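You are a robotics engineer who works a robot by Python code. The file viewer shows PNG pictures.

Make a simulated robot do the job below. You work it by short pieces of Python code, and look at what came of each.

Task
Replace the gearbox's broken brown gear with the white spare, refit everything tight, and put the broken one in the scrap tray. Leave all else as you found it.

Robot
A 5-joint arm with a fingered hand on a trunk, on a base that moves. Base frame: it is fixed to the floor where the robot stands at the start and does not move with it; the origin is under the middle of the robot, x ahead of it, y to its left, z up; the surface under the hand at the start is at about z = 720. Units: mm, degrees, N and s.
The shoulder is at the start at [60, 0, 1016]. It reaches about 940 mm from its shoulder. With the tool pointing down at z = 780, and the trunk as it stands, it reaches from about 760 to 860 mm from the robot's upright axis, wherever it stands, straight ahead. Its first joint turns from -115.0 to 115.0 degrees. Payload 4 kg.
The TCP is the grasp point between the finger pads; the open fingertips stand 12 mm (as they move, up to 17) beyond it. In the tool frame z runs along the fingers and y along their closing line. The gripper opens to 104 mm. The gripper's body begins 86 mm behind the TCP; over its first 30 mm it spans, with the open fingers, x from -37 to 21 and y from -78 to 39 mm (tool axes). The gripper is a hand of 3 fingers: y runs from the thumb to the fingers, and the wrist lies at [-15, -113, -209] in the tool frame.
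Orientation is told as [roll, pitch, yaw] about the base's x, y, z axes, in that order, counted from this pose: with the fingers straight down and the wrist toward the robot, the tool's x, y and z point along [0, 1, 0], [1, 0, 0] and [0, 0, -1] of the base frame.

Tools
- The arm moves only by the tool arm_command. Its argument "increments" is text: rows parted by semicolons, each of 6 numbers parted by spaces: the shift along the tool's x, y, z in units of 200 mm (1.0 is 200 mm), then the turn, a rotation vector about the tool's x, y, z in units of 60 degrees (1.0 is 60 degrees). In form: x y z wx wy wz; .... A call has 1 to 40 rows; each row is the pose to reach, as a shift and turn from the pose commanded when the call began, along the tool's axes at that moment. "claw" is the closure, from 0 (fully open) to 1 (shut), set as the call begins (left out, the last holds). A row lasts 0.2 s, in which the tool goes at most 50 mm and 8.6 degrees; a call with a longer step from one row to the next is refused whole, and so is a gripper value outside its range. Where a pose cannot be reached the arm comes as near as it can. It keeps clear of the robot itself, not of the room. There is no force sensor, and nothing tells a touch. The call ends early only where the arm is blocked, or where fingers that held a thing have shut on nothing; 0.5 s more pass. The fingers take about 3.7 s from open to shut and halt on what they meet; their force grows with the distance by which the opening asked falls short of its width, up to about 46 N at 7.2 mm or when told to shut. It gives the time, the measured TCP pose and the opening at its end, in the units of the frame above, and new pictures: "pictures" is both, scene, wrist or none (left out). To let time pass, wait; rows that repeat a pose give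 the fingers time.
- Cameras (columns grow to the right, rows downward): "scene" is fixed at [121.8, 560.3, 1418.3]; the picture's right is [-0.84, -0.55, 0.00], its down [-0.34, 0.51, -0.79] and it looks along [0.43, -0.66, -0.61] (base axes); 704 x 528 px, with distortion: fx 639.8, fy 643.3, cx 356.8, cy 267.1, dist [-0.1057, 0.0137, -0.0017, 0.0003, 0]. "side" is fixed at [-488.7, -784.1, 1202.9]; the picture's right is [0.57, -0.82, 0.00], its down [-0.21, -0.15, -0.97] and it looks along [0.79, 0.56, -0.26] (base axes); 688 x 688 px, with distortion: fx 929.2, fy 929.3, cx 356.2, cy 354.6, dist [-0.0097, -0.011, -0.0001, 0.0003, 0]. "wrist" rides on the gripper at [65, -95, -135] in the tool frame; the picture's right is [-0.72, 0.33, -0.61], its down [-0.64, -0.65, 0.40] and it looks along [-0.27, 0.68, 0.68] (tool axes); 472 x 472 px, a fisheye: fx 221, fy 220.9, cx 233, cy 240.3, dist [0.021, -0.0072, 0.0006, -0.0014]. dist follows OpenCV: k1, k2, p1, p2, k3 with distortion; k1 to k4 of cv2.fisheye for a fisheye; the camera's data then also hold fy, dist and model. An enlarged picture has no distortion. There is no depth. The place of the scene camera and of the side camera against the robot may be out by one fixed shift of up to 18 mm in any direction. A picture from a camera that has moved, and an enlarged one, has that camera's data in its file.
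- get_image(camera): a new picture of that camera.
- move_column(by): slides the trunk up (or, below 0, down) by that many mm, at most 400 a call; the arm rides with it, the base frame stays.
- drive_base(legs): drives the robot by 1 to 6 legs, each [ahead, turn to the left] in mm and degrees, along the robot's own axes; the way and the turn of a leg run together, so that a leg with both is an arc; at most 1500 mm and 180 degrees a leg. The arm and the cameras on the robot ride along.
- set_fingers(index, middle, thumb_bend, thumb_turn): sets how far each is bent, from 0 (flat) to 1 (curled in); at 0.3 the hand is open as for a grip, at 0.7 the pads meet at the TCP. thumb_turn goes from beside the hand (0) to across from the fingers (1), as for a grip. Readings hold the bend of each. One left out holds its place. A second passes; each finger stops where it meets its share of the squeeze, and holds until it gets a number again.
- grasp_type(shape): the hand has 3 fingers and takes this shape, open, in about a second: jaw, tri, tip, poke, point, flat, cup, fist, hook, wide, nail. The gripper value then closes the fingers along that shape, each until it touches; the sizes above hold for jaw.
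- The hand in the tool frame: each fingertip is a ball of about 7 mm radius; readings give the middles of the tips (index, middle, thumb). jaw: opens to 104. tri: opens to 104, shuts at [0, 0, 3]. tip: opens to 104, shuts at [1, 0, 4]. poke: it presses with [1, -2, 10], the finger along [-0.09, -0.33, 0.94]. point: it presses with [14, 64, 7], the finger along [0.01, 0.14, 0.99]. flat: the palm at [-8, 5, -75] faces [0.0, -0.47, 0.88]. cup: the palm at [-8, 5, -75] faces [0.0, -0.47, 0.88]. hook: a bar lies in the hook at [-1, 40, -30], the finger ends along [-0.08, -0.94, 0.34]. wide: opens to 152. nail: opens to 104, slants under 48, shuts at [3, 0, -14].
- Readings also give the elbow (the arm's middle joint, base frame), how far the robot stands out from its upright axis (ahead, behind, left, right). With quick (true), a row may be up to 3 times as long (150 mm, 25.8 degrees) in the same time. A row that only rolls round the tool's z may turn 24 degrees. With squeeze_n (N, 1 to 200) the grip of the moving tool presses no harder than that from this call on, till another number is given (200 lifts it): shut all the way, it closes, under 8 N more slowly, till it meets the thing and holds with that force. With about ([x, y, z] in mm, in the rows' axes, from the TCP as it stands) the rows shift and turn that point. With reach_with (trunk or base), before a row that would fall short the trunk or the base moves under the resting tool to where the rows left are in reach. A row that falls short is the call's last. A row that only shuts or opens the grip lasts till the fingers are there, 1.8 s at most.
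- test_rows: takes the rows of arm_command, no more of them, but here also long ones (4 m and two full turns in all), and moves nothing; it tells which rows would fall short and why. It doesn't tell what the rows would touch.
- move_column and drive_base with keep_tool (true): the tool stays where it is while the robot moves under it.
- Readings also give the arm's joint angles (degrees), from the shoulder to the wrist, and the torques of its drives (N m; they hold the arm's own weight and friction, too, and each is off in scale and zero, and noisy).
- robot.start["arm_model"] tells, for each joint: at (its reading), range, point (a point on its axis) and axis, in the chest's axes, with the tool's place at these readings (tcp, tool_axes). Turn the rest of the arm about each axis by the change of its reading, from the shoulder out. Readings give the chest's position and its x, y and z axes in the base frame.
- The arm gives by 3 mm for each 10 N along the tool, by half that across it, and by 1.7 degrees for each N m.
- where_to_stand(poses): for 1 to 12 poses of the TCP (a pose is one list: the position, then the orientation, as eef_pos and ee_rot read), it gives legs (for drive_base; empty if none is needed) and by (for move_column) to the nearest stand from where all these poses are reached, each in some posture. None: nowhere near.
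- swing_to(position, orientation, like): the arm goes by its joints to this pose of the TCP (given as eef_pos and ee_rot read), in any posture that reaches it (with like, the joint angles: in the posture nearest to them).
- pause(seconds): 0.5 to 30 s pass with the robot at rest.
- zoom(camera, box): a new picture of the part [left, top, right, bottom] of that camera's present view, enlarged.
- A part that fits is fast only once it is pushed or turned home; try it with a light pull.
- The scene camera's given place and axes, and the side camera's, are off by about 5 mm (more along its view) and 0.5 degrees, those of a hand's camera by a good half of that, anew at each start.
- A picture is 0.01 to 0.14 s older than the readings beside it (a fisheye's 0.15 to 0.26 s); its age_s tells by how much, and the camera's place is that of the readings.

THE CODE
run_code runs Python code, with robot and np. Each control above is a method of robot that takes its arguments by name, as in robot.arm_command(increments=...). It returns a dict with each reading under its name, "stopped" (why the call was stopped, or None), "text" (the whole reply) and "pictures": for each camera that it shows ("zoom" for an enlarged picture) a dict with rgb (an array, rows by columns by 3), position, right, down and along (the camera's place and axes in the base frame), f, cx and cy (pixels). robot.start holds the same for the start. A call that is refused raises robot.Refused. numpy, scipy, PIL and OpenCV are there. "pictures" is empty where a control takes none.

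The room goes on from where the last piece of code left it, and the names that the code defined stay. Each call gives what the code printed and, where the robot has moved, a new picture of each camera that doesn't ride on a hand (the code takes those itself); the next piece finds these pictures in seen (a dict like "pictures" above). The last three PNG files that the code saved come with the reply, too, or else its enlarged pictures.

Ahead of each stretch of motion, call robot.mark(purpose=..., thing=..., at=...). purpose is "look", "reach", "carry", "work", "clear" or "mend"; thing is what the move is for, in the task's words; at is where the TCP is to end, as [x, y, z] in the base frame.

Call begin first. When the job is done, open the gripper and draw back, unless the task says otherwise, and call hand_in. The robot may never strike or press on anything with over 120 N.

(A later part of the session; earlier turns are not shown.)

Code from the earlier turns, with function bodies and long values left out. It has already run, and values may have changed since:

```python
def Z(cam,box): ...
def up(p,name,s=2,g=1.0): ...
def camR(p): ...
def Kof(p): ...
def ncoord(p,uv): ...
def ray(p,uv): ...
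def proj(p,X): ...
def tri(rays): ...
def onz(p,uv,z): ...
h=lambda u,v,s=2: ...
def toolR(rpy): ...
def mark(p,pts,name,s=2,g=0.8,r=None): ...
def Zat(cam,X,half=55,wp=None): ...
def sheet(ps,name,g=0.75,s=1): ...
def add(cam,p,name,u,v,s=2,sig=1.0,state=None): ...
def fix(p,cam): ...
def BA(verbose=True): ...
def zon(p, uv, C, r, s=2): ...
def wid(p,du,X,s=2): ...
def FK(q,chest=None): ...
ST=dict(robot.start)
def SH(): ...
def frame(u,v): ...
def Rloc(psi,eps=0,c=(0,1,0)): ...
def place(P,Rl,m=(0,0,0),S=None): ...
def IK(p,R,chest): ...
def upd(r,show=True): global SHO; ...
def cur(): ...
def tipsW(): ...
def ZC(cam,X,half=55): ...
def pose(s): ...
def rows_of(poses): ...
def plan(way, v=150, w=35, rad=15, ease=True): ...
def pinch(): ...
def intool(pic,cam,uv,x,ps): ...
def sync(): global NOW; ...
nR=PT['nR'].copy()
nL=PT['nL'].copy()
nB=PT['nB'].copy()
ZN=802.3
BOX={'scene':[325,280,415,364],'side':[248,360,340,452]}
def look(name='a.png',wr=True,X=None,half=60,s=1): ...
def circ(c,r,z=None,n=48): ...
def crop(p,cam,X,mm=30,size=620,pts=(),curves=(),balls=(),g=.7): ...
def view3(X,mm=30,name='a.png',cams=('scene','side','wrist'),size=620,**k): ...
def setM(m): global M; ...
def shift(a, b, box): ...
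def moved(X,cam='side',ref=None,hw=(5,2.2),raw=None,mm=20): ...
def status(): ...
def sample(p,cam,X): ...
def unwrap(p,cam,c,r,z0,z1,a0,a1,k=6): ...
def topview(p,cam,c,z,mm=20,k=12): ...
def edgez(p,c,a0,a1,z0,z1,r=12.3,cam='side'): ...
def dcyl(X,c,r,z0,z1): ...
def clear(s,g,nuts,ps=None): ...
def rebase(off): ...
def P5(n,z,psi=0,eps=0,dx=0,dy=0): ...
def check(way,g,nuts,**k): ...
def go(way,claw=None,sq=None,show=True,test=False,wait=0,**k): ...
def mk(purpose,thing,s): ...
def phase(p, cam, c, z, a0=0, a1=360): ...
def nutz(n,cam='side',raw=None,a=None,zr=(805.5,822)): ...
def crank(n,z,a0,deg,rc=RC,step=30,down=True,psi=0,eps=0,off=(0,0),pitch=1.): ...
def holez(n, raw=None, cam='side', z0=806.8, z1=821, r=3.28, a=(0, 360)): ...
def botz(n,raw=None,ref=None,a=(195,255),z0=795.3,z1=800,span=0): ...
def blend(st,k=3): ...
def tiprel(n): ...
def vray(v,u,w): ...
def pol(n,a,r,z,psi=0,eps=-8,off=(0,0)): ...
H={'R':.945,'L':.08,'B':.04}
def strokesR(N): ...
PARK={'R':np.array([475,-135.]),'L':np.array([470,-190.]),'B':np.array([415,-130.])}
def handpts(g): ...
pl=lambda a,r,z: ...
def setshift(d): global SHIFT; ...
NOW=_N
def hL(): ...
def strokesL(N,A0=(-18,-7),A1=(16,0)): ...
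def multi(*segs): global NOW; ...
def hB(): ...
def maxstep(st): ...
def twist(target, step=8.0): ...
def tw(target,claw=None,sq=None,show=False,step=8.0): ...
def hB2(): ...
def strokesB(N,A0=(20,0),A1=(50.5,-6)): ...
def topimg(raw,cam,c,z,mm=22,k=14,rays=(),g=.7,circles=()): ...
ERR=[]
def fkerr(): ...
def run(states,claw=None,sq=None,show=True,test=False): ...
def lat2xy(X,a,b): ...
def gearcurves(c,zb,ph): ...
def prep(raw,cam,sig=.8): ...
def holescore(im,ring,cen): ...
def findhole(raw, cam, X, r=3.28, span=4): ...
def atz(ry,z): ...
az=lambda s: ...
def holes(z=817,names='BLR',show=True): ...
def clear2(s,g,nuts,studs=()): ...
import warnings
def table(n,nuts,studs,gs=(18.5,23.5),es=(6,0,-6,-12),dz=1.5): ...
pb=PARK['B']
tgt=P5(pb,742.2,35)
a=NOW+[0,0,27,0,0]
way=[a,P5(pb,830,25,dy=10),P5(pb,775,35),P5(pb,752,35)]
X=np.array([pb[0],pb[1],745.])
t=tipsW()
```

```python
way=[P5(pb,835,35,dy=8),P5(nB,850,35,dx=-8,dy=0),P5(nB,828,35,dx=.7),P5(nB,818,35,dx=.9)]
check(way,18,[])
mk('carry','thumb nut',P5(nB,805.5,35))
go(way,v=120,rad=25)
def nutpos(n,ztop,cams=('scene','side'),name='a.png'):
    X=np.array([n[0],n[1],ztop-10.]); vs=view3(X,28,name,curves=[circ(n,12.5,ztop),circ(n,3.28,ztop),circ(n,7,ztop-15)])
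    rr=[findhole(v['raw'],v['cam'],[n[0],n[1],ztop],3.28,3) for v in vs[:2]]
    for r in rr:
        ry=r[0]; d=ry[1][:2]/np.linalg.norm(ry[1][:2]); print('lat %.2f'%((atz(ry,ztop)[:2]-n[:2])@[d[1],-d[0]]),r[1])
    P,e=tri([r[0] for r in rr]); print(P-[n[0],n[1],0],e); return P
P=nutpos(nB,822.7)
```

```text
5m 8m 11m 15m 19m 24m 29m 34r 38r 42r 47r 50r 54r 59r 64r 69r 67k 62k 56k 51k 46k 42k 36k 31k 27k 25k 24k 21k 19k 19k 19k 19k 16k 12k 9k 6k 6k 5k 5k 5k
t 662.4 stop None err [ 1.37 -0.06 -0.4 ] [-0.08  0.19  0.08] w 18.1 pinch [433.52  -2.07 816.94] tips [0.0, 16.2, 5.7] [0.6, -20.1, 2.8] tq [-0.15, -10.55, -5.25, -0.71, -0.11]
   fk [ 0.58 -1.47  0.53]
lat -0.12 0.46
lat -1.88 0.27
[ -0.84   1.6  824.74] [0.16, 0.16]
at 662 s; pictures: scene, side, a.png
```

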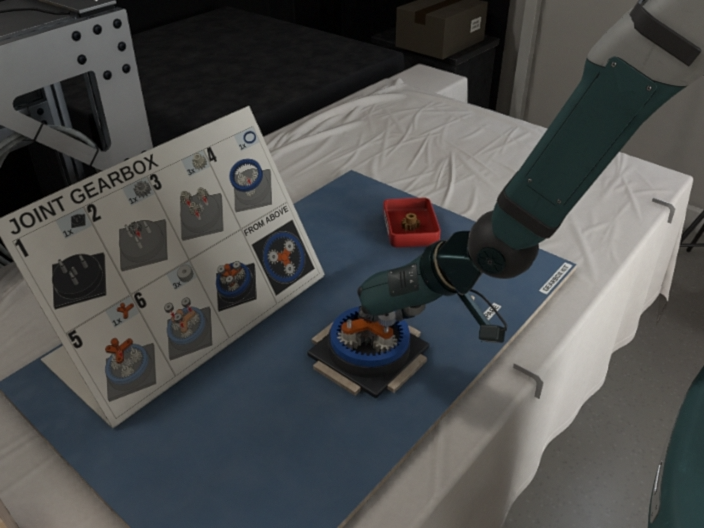

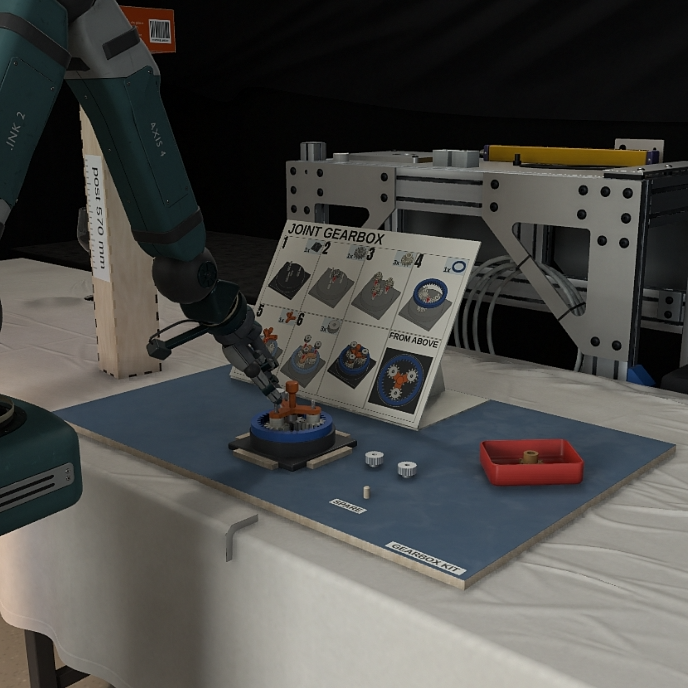

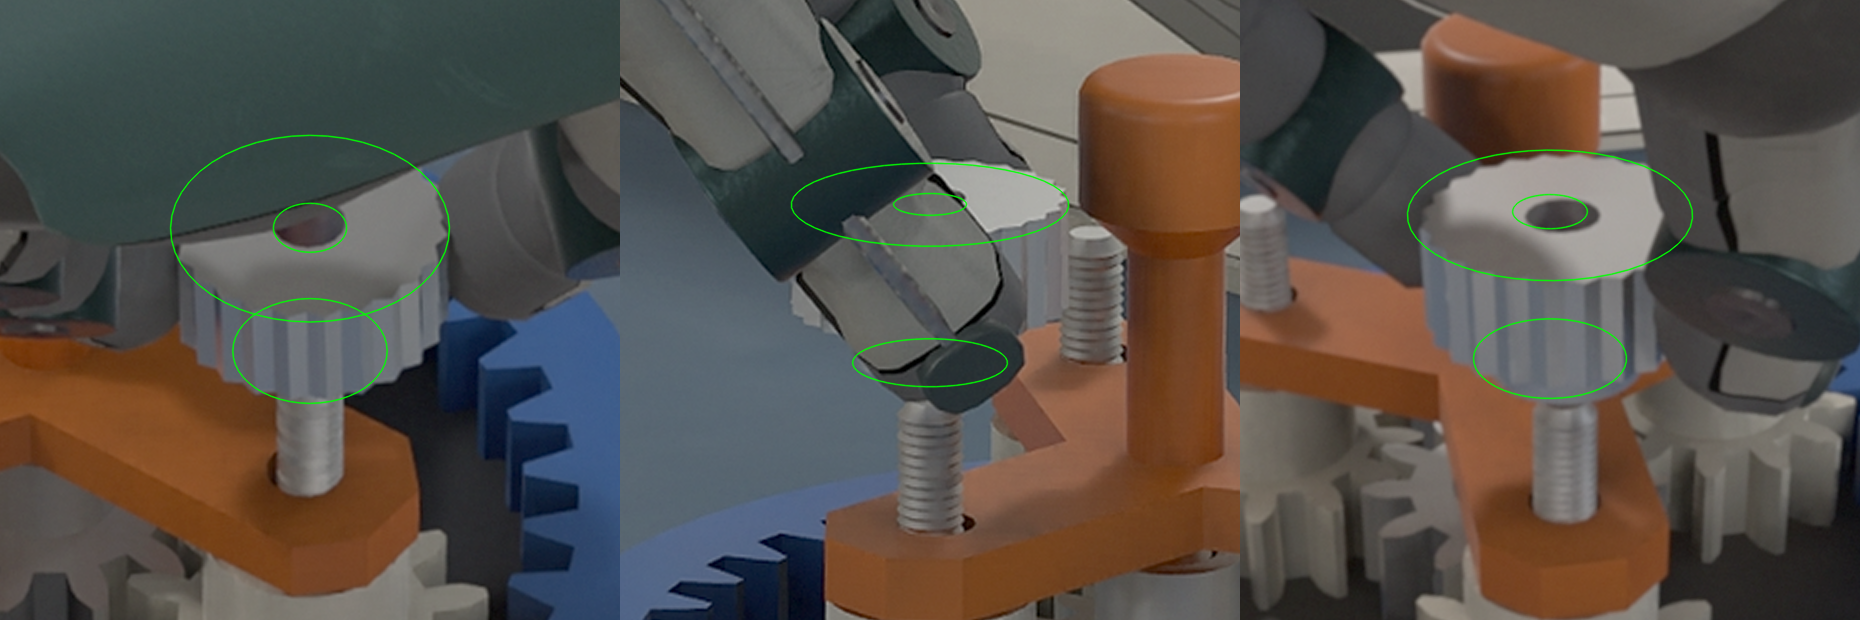

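```python
s0=NOW.copy()
rows=[s0+[-.3,.4,-1.5,0,0],s0+[-.3,.4,-3.5,0,0],s0+[-.3,.4,-5.5,0,0],s0+[-.1,.2,-8,0,0],s0+[0,0,-10,0,0]]
run(np.array(rows))
P=nutpos(nB,813.)
```

```text
t 663.7 stop None err [ 1.27 -0.96  0.6 ] [-0.08  0.19  0.08] w 18.1 pinch [433.42  -2.97 807.94] tips [0.0, 16.2, 5.7] [0.6, -20.1, 2.8] tq [-0.1, -10.89, -4.91, -0.71, -0.14]
   fk [-0.01 -0.57  0.53]
lat -0.02 0.42
lat -2.90 0.31
[ -1.44   2.43 815.14] [0.17, 0.17]
at 664 s; pictures: scene, side, a.png
```

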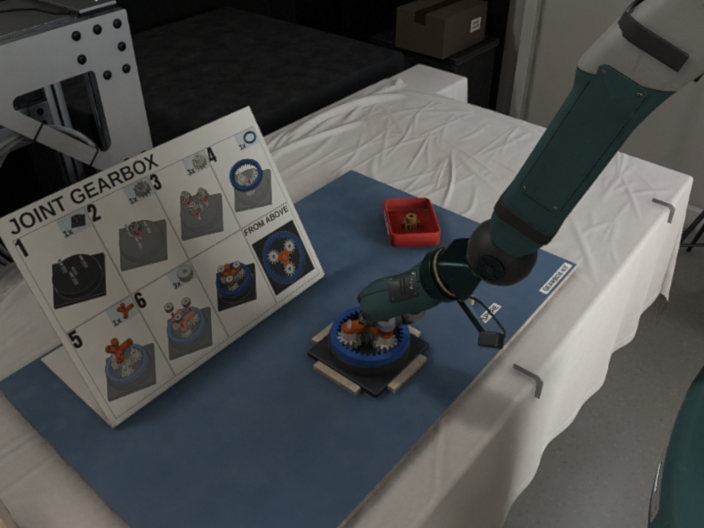

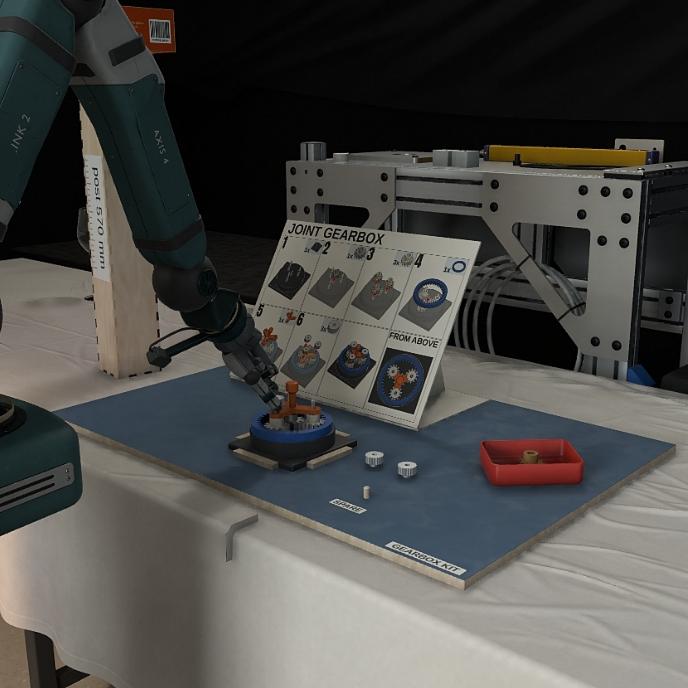

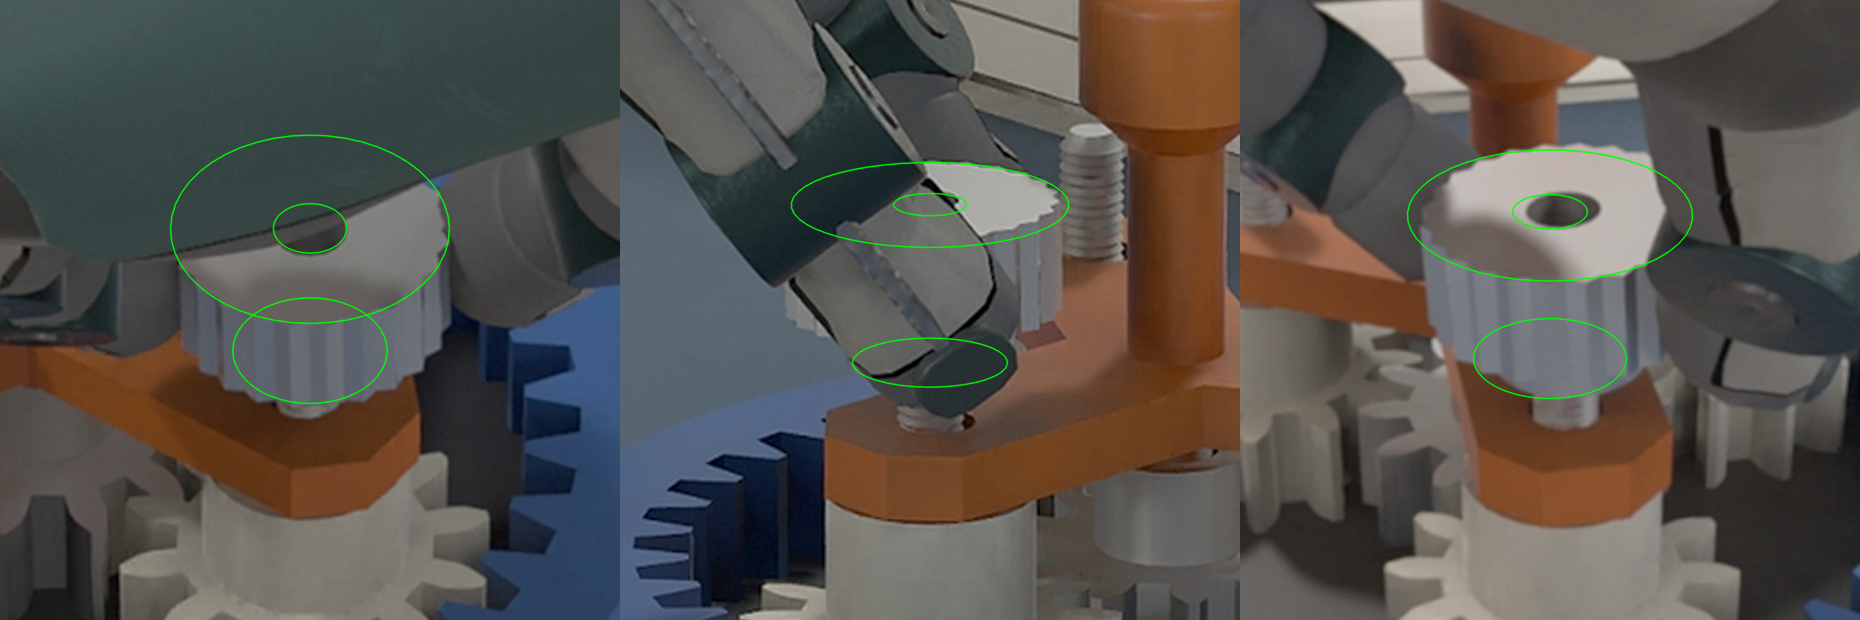

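```python
s0=NOW.copy(); print(s0)
mk('work','thumb nut',P5(nB,805.2,20))
a=s0+[.1,-.4,-1.6,0,0]; b=s0+[.1,-.5,-2.7,0,0]
rows=[a,b,b+[-.2,0,-.1,-4,0],b+[-.4,.1,-.2,-10,0],b+[-.6,.2,-.2,-15,0]]
run(np.array(rows))
P=nutpos(nB,810.3); print(ST['joint angles'],NOW)
H['B']=2.97; print(hB2())
```

```text
[433.32  -0.46 808.    35.     0.  ]
Traceback (most recent call last):
  File "code107", line 5, in <module>
    run(np.array(rows))
    ~~~^^^^^^^^^^^^^^^^
  File "code81", line 6, in run
    r=_run(states,claw,sq,show,test)
  File "code14", line 32, in run
    r=upd(robot.arm_command(increments=txt,**kw),False)
          ~~~~~~~~~~~~~~~~~^^^^^^^^^^^^^^^^^^^^^
Refused: row 4 steps farther than a row can; nothing moved
at 664 s; pictures: scene, side
```

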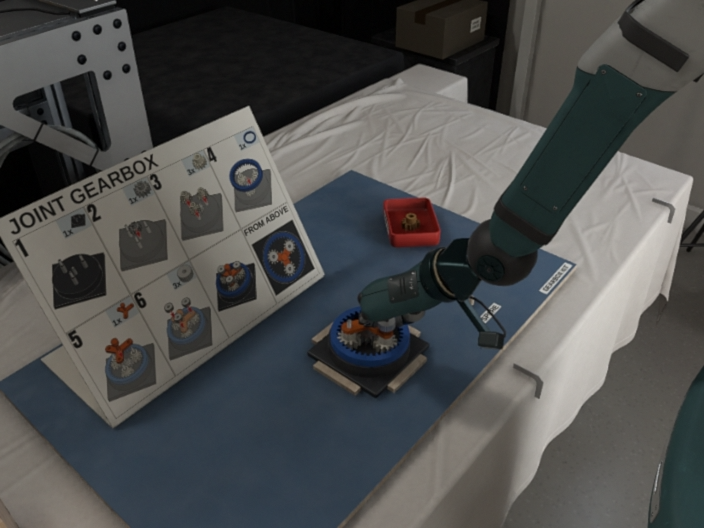

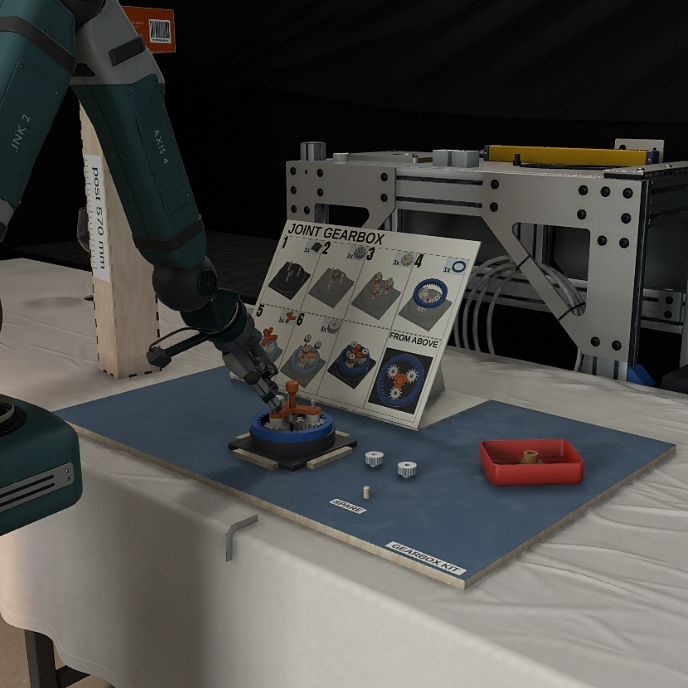

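```python
rows=[a,b,b+[-.1,0,-.1,-3,0],b+[-.3,.1,-.2,-7.5,0],b+[-.5,.1,-.2,-12,0],b+[-.6,.2,-.2,-15,0]]
run(np.array(rows))
P=nutpos(nB,810.3); print(ST['joint angles'],NOW)
H['B']=2.97; print(hB2())
```

```text
t 665.4 stop None err [1.07 1.31 0.52] [-0.04 -0.12  0.02] w 18.3 pinch [432.85  -0.5  805.43] tips [0.3, 15.8, 4.0] [-0.6, -18.7, 3.5] tq [0.37, -10.66, -4.24, -0.35, -0.18]
   fk [ 0.4  -0.23  0.28]
lat 0.08 0.75
lat -2.63 0.23
[ -1.36   1.96 812.1 ] [0.37, 0.37]
[-0.2, 22.3, 0.0, 131.8, 0.0, -13.9, -25.4] [432.82  -0.76 805.1   20.     0.  ]
2.9500000000000455
at 665 s; pictures: scene, side, a.png
```

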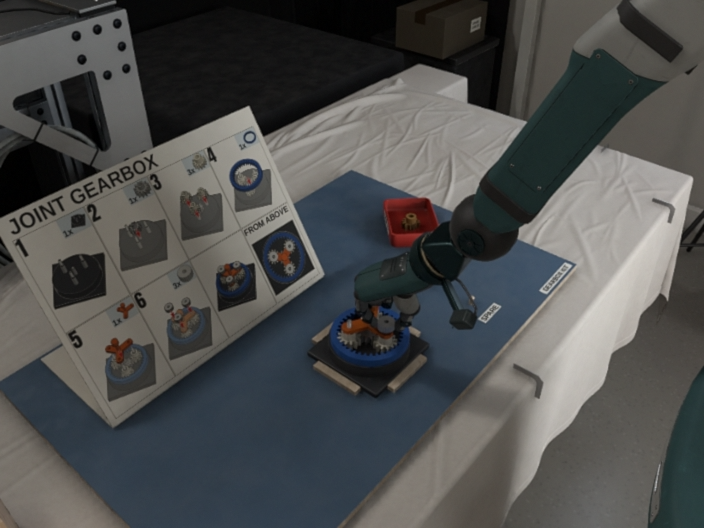

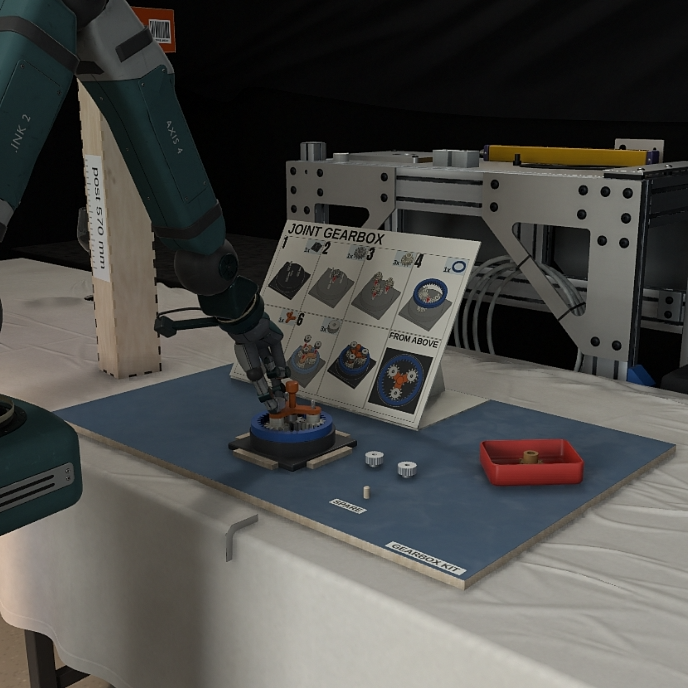

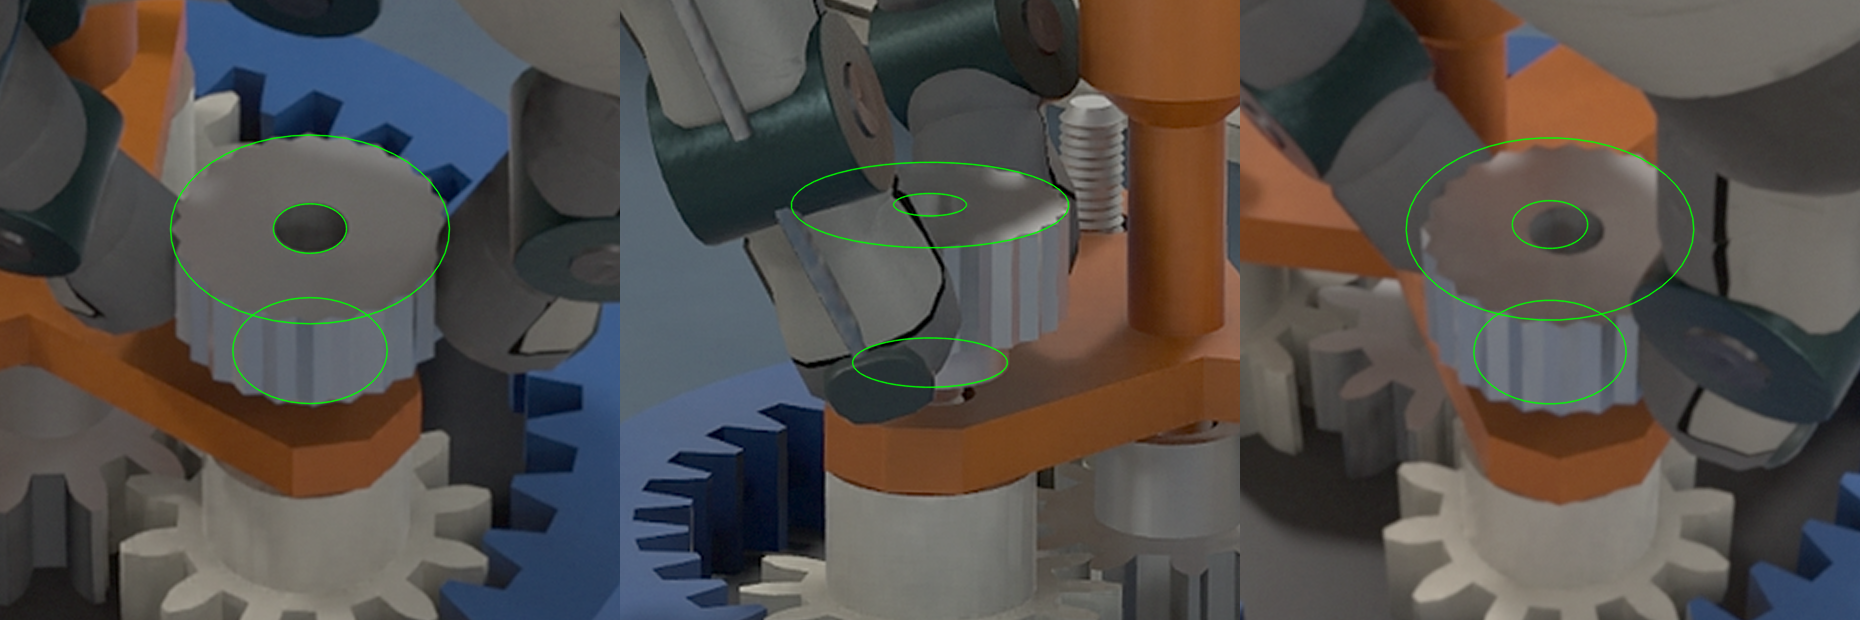

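```python
HL={'B':[],'L':[],'R':[]}
def tightB(N,A0=(19.5,0),A1=(50.5,-6),sq=16,stop=.12):
    for i in range(N):
        tw(P5(nB,ZN+.4+H['B'],*A1),claw=.72)
        tq0=ST['joint torques']
        tw(P5(nB,ZN+.1+H['B'],*A0),claw=1,sq=sq)
        tq=ST['joint torques']; e=hB2(); raw=Z('scene',BOX['scene']); z,q=holez(nB,raw,'scene',z0=806+H['B'],z1=811+H['B']); ph=phase(raw,'scene',nB,z,75,165)
        HL['B'].append((e,z-807.366,ph[0]))
        print('h %.2f %.2f ph %.1f q1 %.1f tq %.1f %.1f / %.1f %.1f q7 %.2f tips %.1f %.1f'%(e,z-807.366,ph[0],ST['joint angles'][0],tq0[0],tq0[1],tq[0],tq[1],tq[6],ST['fingertips'][0][1],ST['fingertips'][2][1]),'err',ERR[-1][0])
        if abs(tq[0])>5 or abs(tq[1]+11)>6: print('FORCE'); break
        d=e-H['B']
        if abs(d)>.4: print('odd'); break
        H['B']=e
        if e<stop: print('near end'); break
H['B']=2.95
tightB(4)
P=nutpos(nB,807.3+H['B'])
```

```text
h 2.87 3.03 ph 5.0 q1 -0.2 tq -0.0 -11.6 / 0.6 -11.0 q7 -0.17 tips 15.4 -18.1 err [ 0.96 -0.17  0.67]
h 2.79 2.94 ph 6.5 q1 -0.2 tq 0.0 -11.4 / 0.0 -11.5 q7 -0.06 tips 15.5 -17.6 err [ 0.36 -0.07  0.35]
h 2.72 2.88 ph 8.0 q1 -0.1 tq 0.3 -11.6 / 0.5 -12.2 q7 -0.20 tips 15.5 -18.6 err [-0.24  0.43 -0.37]
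h 2.64 2.79 ph 8.9 q1 -0.1 tq -0.2 -11.8 / 0.3 -12.2 q7 -0.10 tips 15.4 -18.1 err [0.26 0.33 1.4 ]
lat 0.09 0.73
lat -1.82 0.2
[ -1.     1.64 811.98] [0.11, 0.11]
at 689 s; pictures: scene, side, a.png
```

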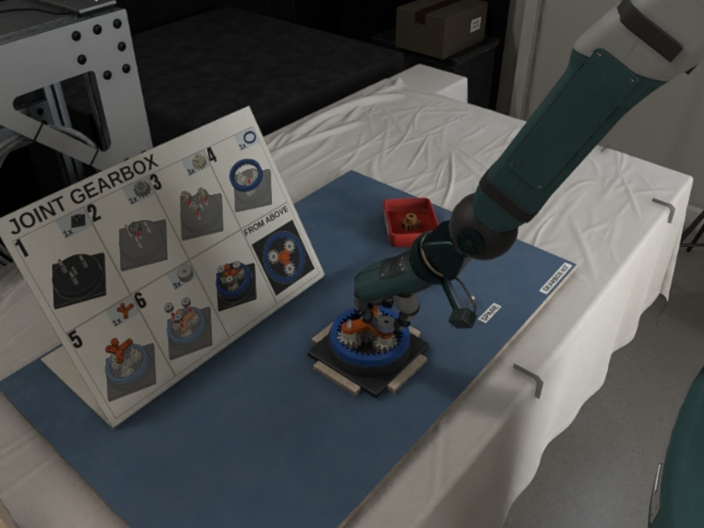

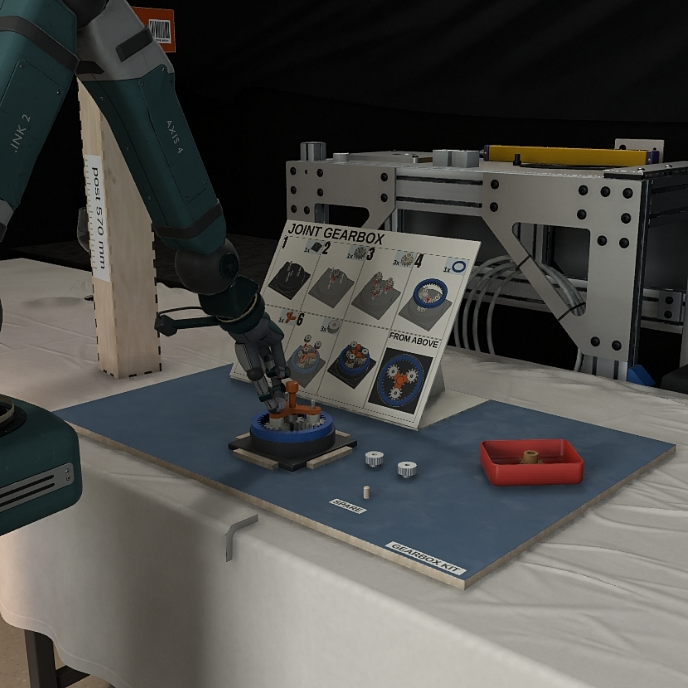

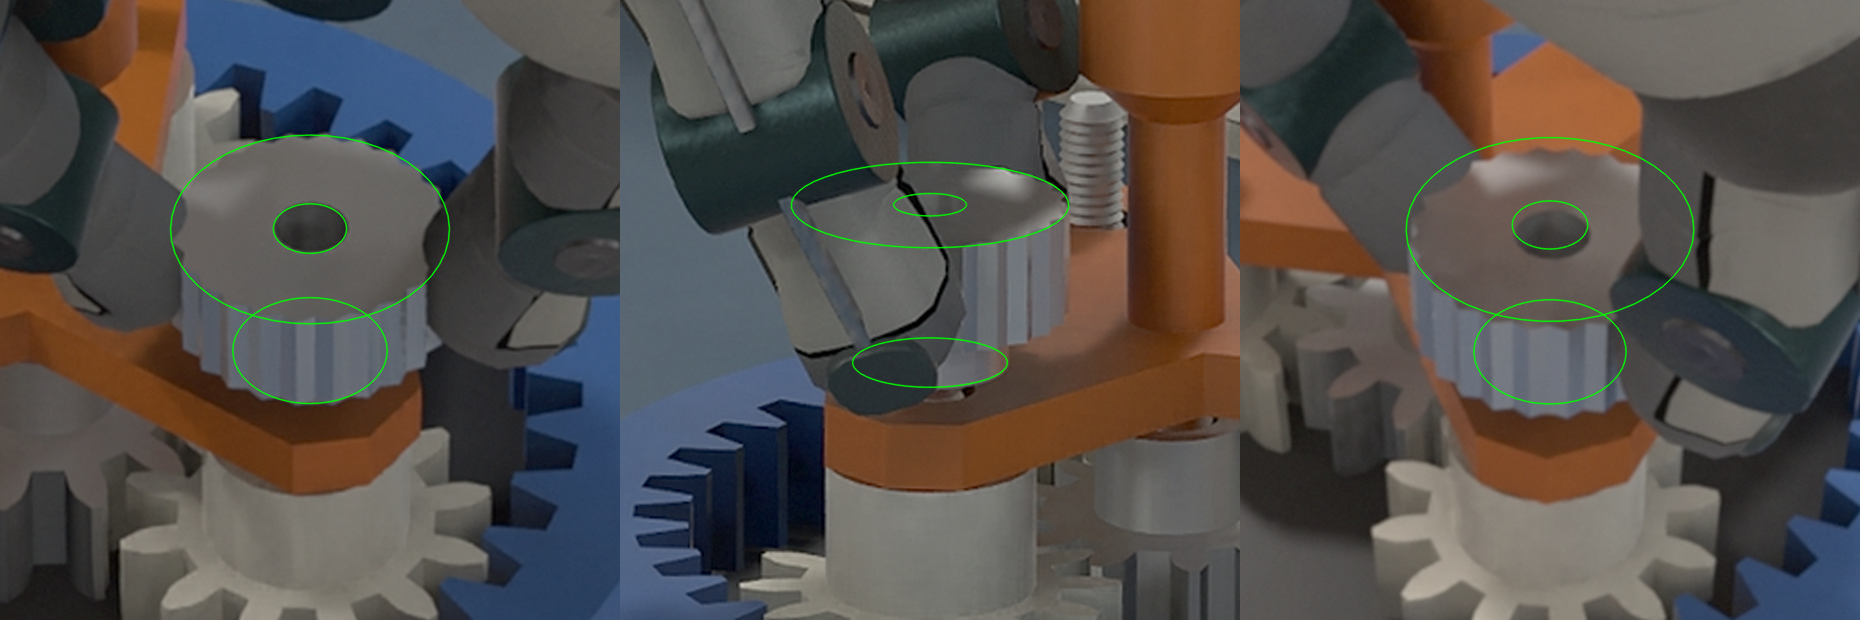

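```python
for k in range(4):
    n0=len(HL['B']); tightB(4)
    if len(HL['B'])<n0+4: break
    if ST['joint angles'][0]>=-0.05: rebase([0,-.4,0]); print('rebase')
P=nutpos(nB,807.3+H['B'])
```

```text
h 2.58 2.68 ph 11.5 q1 -0.1 tq 0.2 -10.9 / -0.6 -10.9 q7 -0.03 tips 15.6 -17.3 err [ 1.56  0.23 -0.42]
h 2.49 2.61 ph 10.1 q1 -0.1 tq 0.1 -10.8 / -0.1 -11.8 q7 -0.08 tips 15.0 -18.0 err [ 0.86 -0.67  0.54]
h 2.39 2.53 ph 8.8 q1 -0.1 tq 0.3 -10.7 / 1.0 -11.8 q7 -0.14 tips 14.6 -17.5 err [ 1.26 -0.27  0.83]
h 2.32 2.45 ph 9.1 q1 -0.2 tq 0.1 -10.9 / -0.2 -11.7 q7 -0.08 tips 15.2 -17.5 err [1.56 0.63 0.53]
h 2.21 2.35 ph 6.4 q1 -0.1 tq 0.5 -11.1 / -0.0 -11.5 q7 -0.04 tips 14.8 -17.9 err [ 0.96 -0.27 -0.2 ]
h 2.18 2.27 ph 8.1 q1 -0.1 tq 0.7 -10.9 / -0.4 -11.6 q7 -0.04 tips 15.5 -17.4 err [0.86 0.73 0.21]
h 2.11 2.18 ph 8.5 q1 -0.1 tq -0.1 -11.3 / -0.0 -12.0 q7 -0.09 tips 14.6 -17.7 err [ 0.66 -0.07  0.34]
h 2.01 2.10 ph 7.7 q1 -0.1 tq 0.5 -10.9 / 0.4 -11.2 q7 -0.16 tips 14.9 -19.2 err [0.66 0.83 0.41]
h 1.92 2.01 ph 8.4 q1 -0.1 tq 0.4 -10.8 / 0.5 -11.4 q7 -0.19 tips 14.5 -18.2 err [ 1.96 -0.17  0.71]
h 1.86 1.94 ph 9.8 q1 -0.1 tq 0.6 -10.9 / -0.4 -11.1 q7 -0.09 tips 15.5 -18.1 err [ 1.26  0.23 -0.9 ]
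h 1.78 1.89 ph 10.8 q1 -0.1 tq 0.1 -11.0 / 0.4 -11.6 q7 -0.16 tips 15.2 -18.5 err [ 1.56  0.73 -0.04]
h 1.71 1.77 ph 10.4 q1 -0.1 tq -0.3 -11.0 / -0.5 -12.3 q7 -0.07 tips 14.8 -17.7 err [ 2.26 -0.77  0.44]
h 1.59 1.69 ph 9.7 q1 -0.1 tq -0.3 -11.8 / -0.5 -11.2 q7 -0.01 tips 14.3 -17.9 err [ 1.66 -0.77 -0.29]
h 1.51 1.60 ph 9.3 q1 -0.1 tq 0.5 -11.0 / 0.3 -12.9 q7 -0.11 tips 13.4 -18.7 err [ 2.66  1.33 -0.17]
h 1.43 1.49 ph 9.1 q1 -0.1 tq 0.2 -11.0 / 0.2 -11.5 q7 -0.15 tips 16.0 -17.7 err [ 2.26 -0.07  0.21]
h 1.34 1.47 ph 8.7 q1 -0.2 tq -0.3 -11.8 / -1.0 -11.2 q7 -0.05 tips 14.3 -20.2 err [2.06 0.33 0.39]
lat 0.04 0.63
lat 0.14 0.22
[ -0.02   0.48 810.07] [0.76, 0.76]
at 781 s; pictures: scene, side, a.png
```

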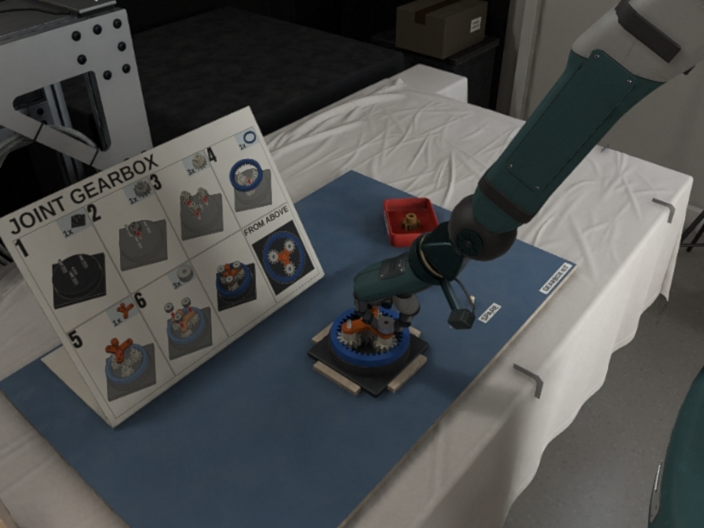

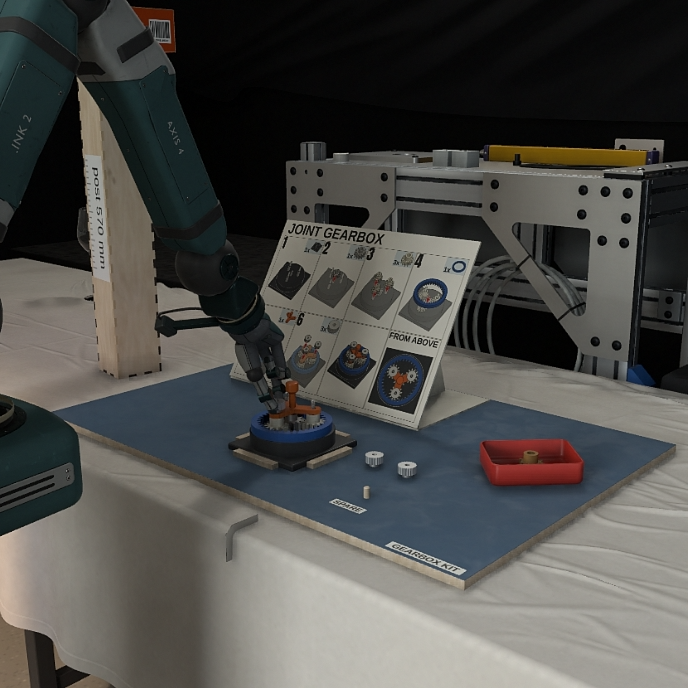

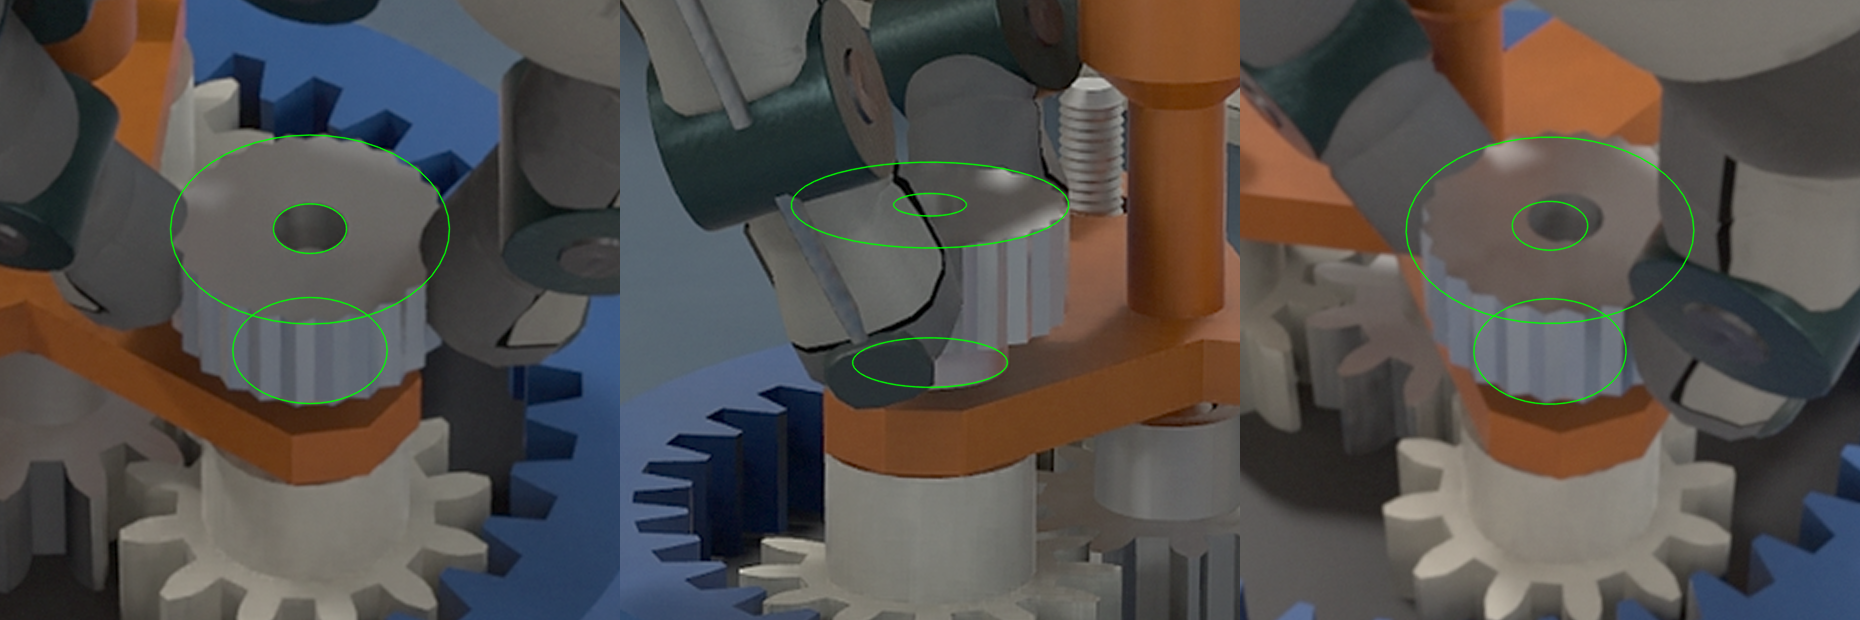

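```python
rebase([1.3,.2,0])
for k in range(4):
    n0=len(HL['B']); tightB(4,stop=.16)
    if len(HL['B'])<n0+4 or H['B']<.16: break
    ex=np.mean([e[0][0] for e in ERR[-7::2]])
    if ex>.9: rebase([.4,0,0]); print('rebase',ex)
P=nutpos(nB,807.3+H['B'])
```

```text
h 1.30 1.45 ph 10.9 q1 -0.1 tq 0.5 -11.3 / 0.3 -11.3 q7 -0.14 tips 16.1 -18.3 err [-0.04  0.03 -0.92]
h 1.19 1.25 ph 9.8 q1 -0.2 tq -0.3 -11.0 / 0.1 -11.2 q7 -0.05 tips 14.8 -18.4 err [ 0.86 -0.27 -1.08]
h 1.10 1.23 ph 8.7 q1 -0.1 tq 0.4 -10.9 / 0.5 -11.9 q7 -0.18 tips 15.5 -18.2 err [0.26 0.33 0.03]
h 1.03 1.15 ph 9.2 q1 -0.1 tq 0.1 -11.0 / 0.1 -10.8 q7 -0.14 tips 16.1 -18.5 err [-0.14 -0.77  0.92]
h 0.93 0.97 ph 9.7 q1 -0.1 tq 0.5 -10.9 / 0.1 -11.9 q7 -0.11 tips 15.6 -18.5 err [ 1.36  0.93 -0.51]
h 0.89 0.89 ph 14.2 q1 -0.1 tq 0.3 -11.7 / -0.6 -11.1 q7 0.00 tips 15.4 -18.3 err [ 1.16  0.33 -1.11]
h 0.79 0.82 ph 14.8 q1 -0.1 tq 0.3 -10.9 / 0.5 -11.1 q7 -0.13 tips 14.8 -17.8 err [ 1.76 -0.97  0.03]
h 0.68 0.72 ph 11.0 q1 -0.1 tq 0.3 -10.8 / 0.8 -11.7 q7 -0.16 tips 14.8 -18.9 err [ 1.06 -0.47  0.53]
rebase 1.3313500647988548
h 0.61 0.63 ph 10.5 q1 -0.2 tq 0.5 -11.5 / -0.6 -11.2 q7 -0.05 tips 15.1 -18.0 err [0.56 0.23 0.84]
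h 0.52 0.53 ph 10.6 q1 -0.2 tq 0.3 -11.0 / 0.5 -10.7 q7 -0.13 tips 14.5 -18.4 err [0.96 1.13 0.51]
h 0.43 0.44 ph 8.6 q1 -0.2 tq -0.2 -11.0 / 0.3 -11.8 q7 -0.21 tips 14.6 -18.0 err [1.36 0.73 0.5 ]
h 0.34 0.35 ph 8.9 q1 -0.2 tq 0.6 -11.8 / -0.6 -11.8 q7 -0.02 tips 14.2 -18.1 err [ 1.66  0.53 -1.11]
rebase 1.131350064798852
h 0.27 0.25 ph 10.2 q1 -0.2 tq 0.1 -11.0 / 0.3 -11.9 q7 -0.13 tips 14.7 -17.5 err [ 1.66  0.93 -0.02]
h 0.20 0.17 ph 14.1 q1 -0.2 tq 0.1 -10.9 / -1.2 -11.2 q7 -0.03 tips 15.0 -18.5 err [ 2.16  0.53 -0.05]
h 0.11 0.07 ph 10.4 q1 -0.2 tq -0.2 -11.5 / 1.0 -10.9 q7 -0.16 tips 14.7 -17.3 err [-0.34  0.33 -0.58]
near end
lat -0.01 0.57
lat -0.27 0.24
[ -0.18   0.75 808.88] [0.61, 0.61]
at 867 s; pictures: scene, side, a.png
```

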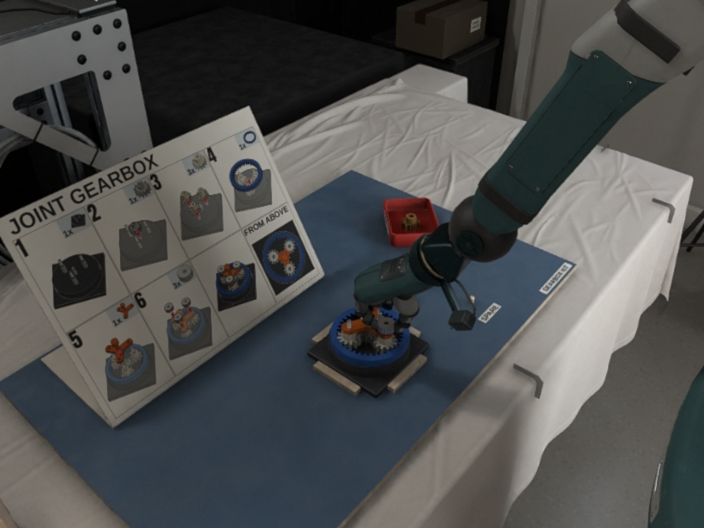

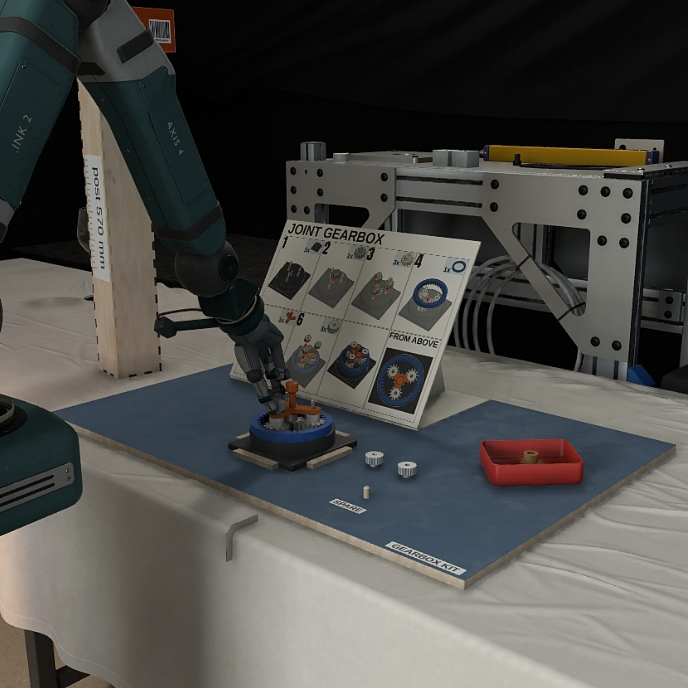

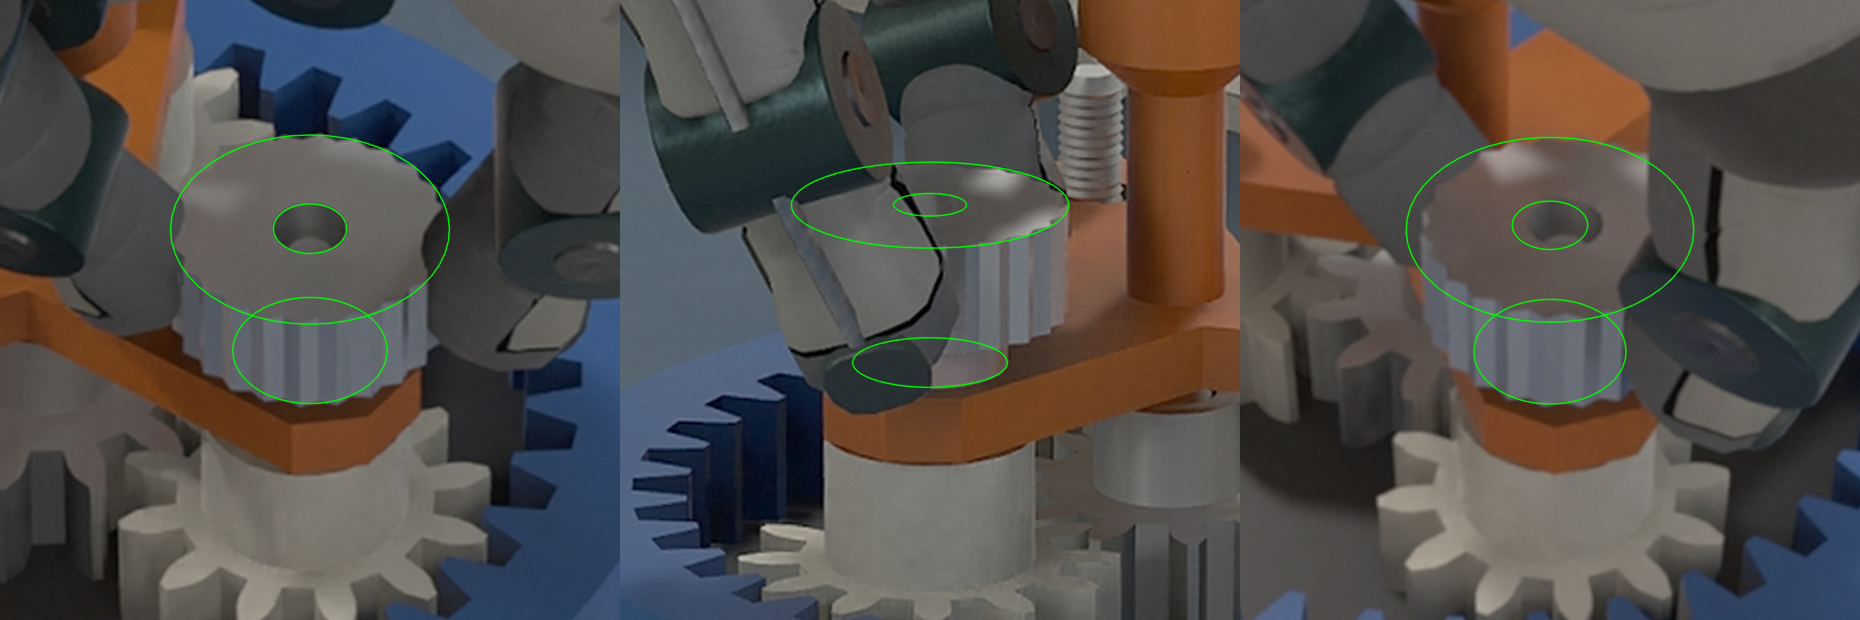

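```python
rebase([.4,.5,-.2])
def phB():
    raw=Z('scene',BOX['scene']); z,q=holez(nB,raw,'scene',z0=806,z1=811); return round(z-807.366,2),phase(raw,'scene',nB,z,75,165)
print(phB(),phB())
tightB(1,sq=25,stop=-1)
print(phB(),hB2(),ST['grip_width'])
P=nutpos(nB,807.3+H['B'])
```

```text
(0.07, (np.float64(10.3), np.float64(2.36))) (0.07, (np.float64(10.4), np.float64(2.54)))
h -0.01 -0.04 ph 4.8 q1 0.0 tq 0.0 -11.1 / 0.3 -10.8 q7 -0.13 tips 15.8 -17.1 err [ 1.06 -0.47  0.01]
(-0.03, (np.float64(4.8), np.float64(2.59))) -0.009999999999990905 17.3
lat -0.01 0.56
lat 1.12 0.26
[  0.63  -1.55 804.96] [0.67, 0.67]
at 872 s; pictures: scene, side, a.png
```

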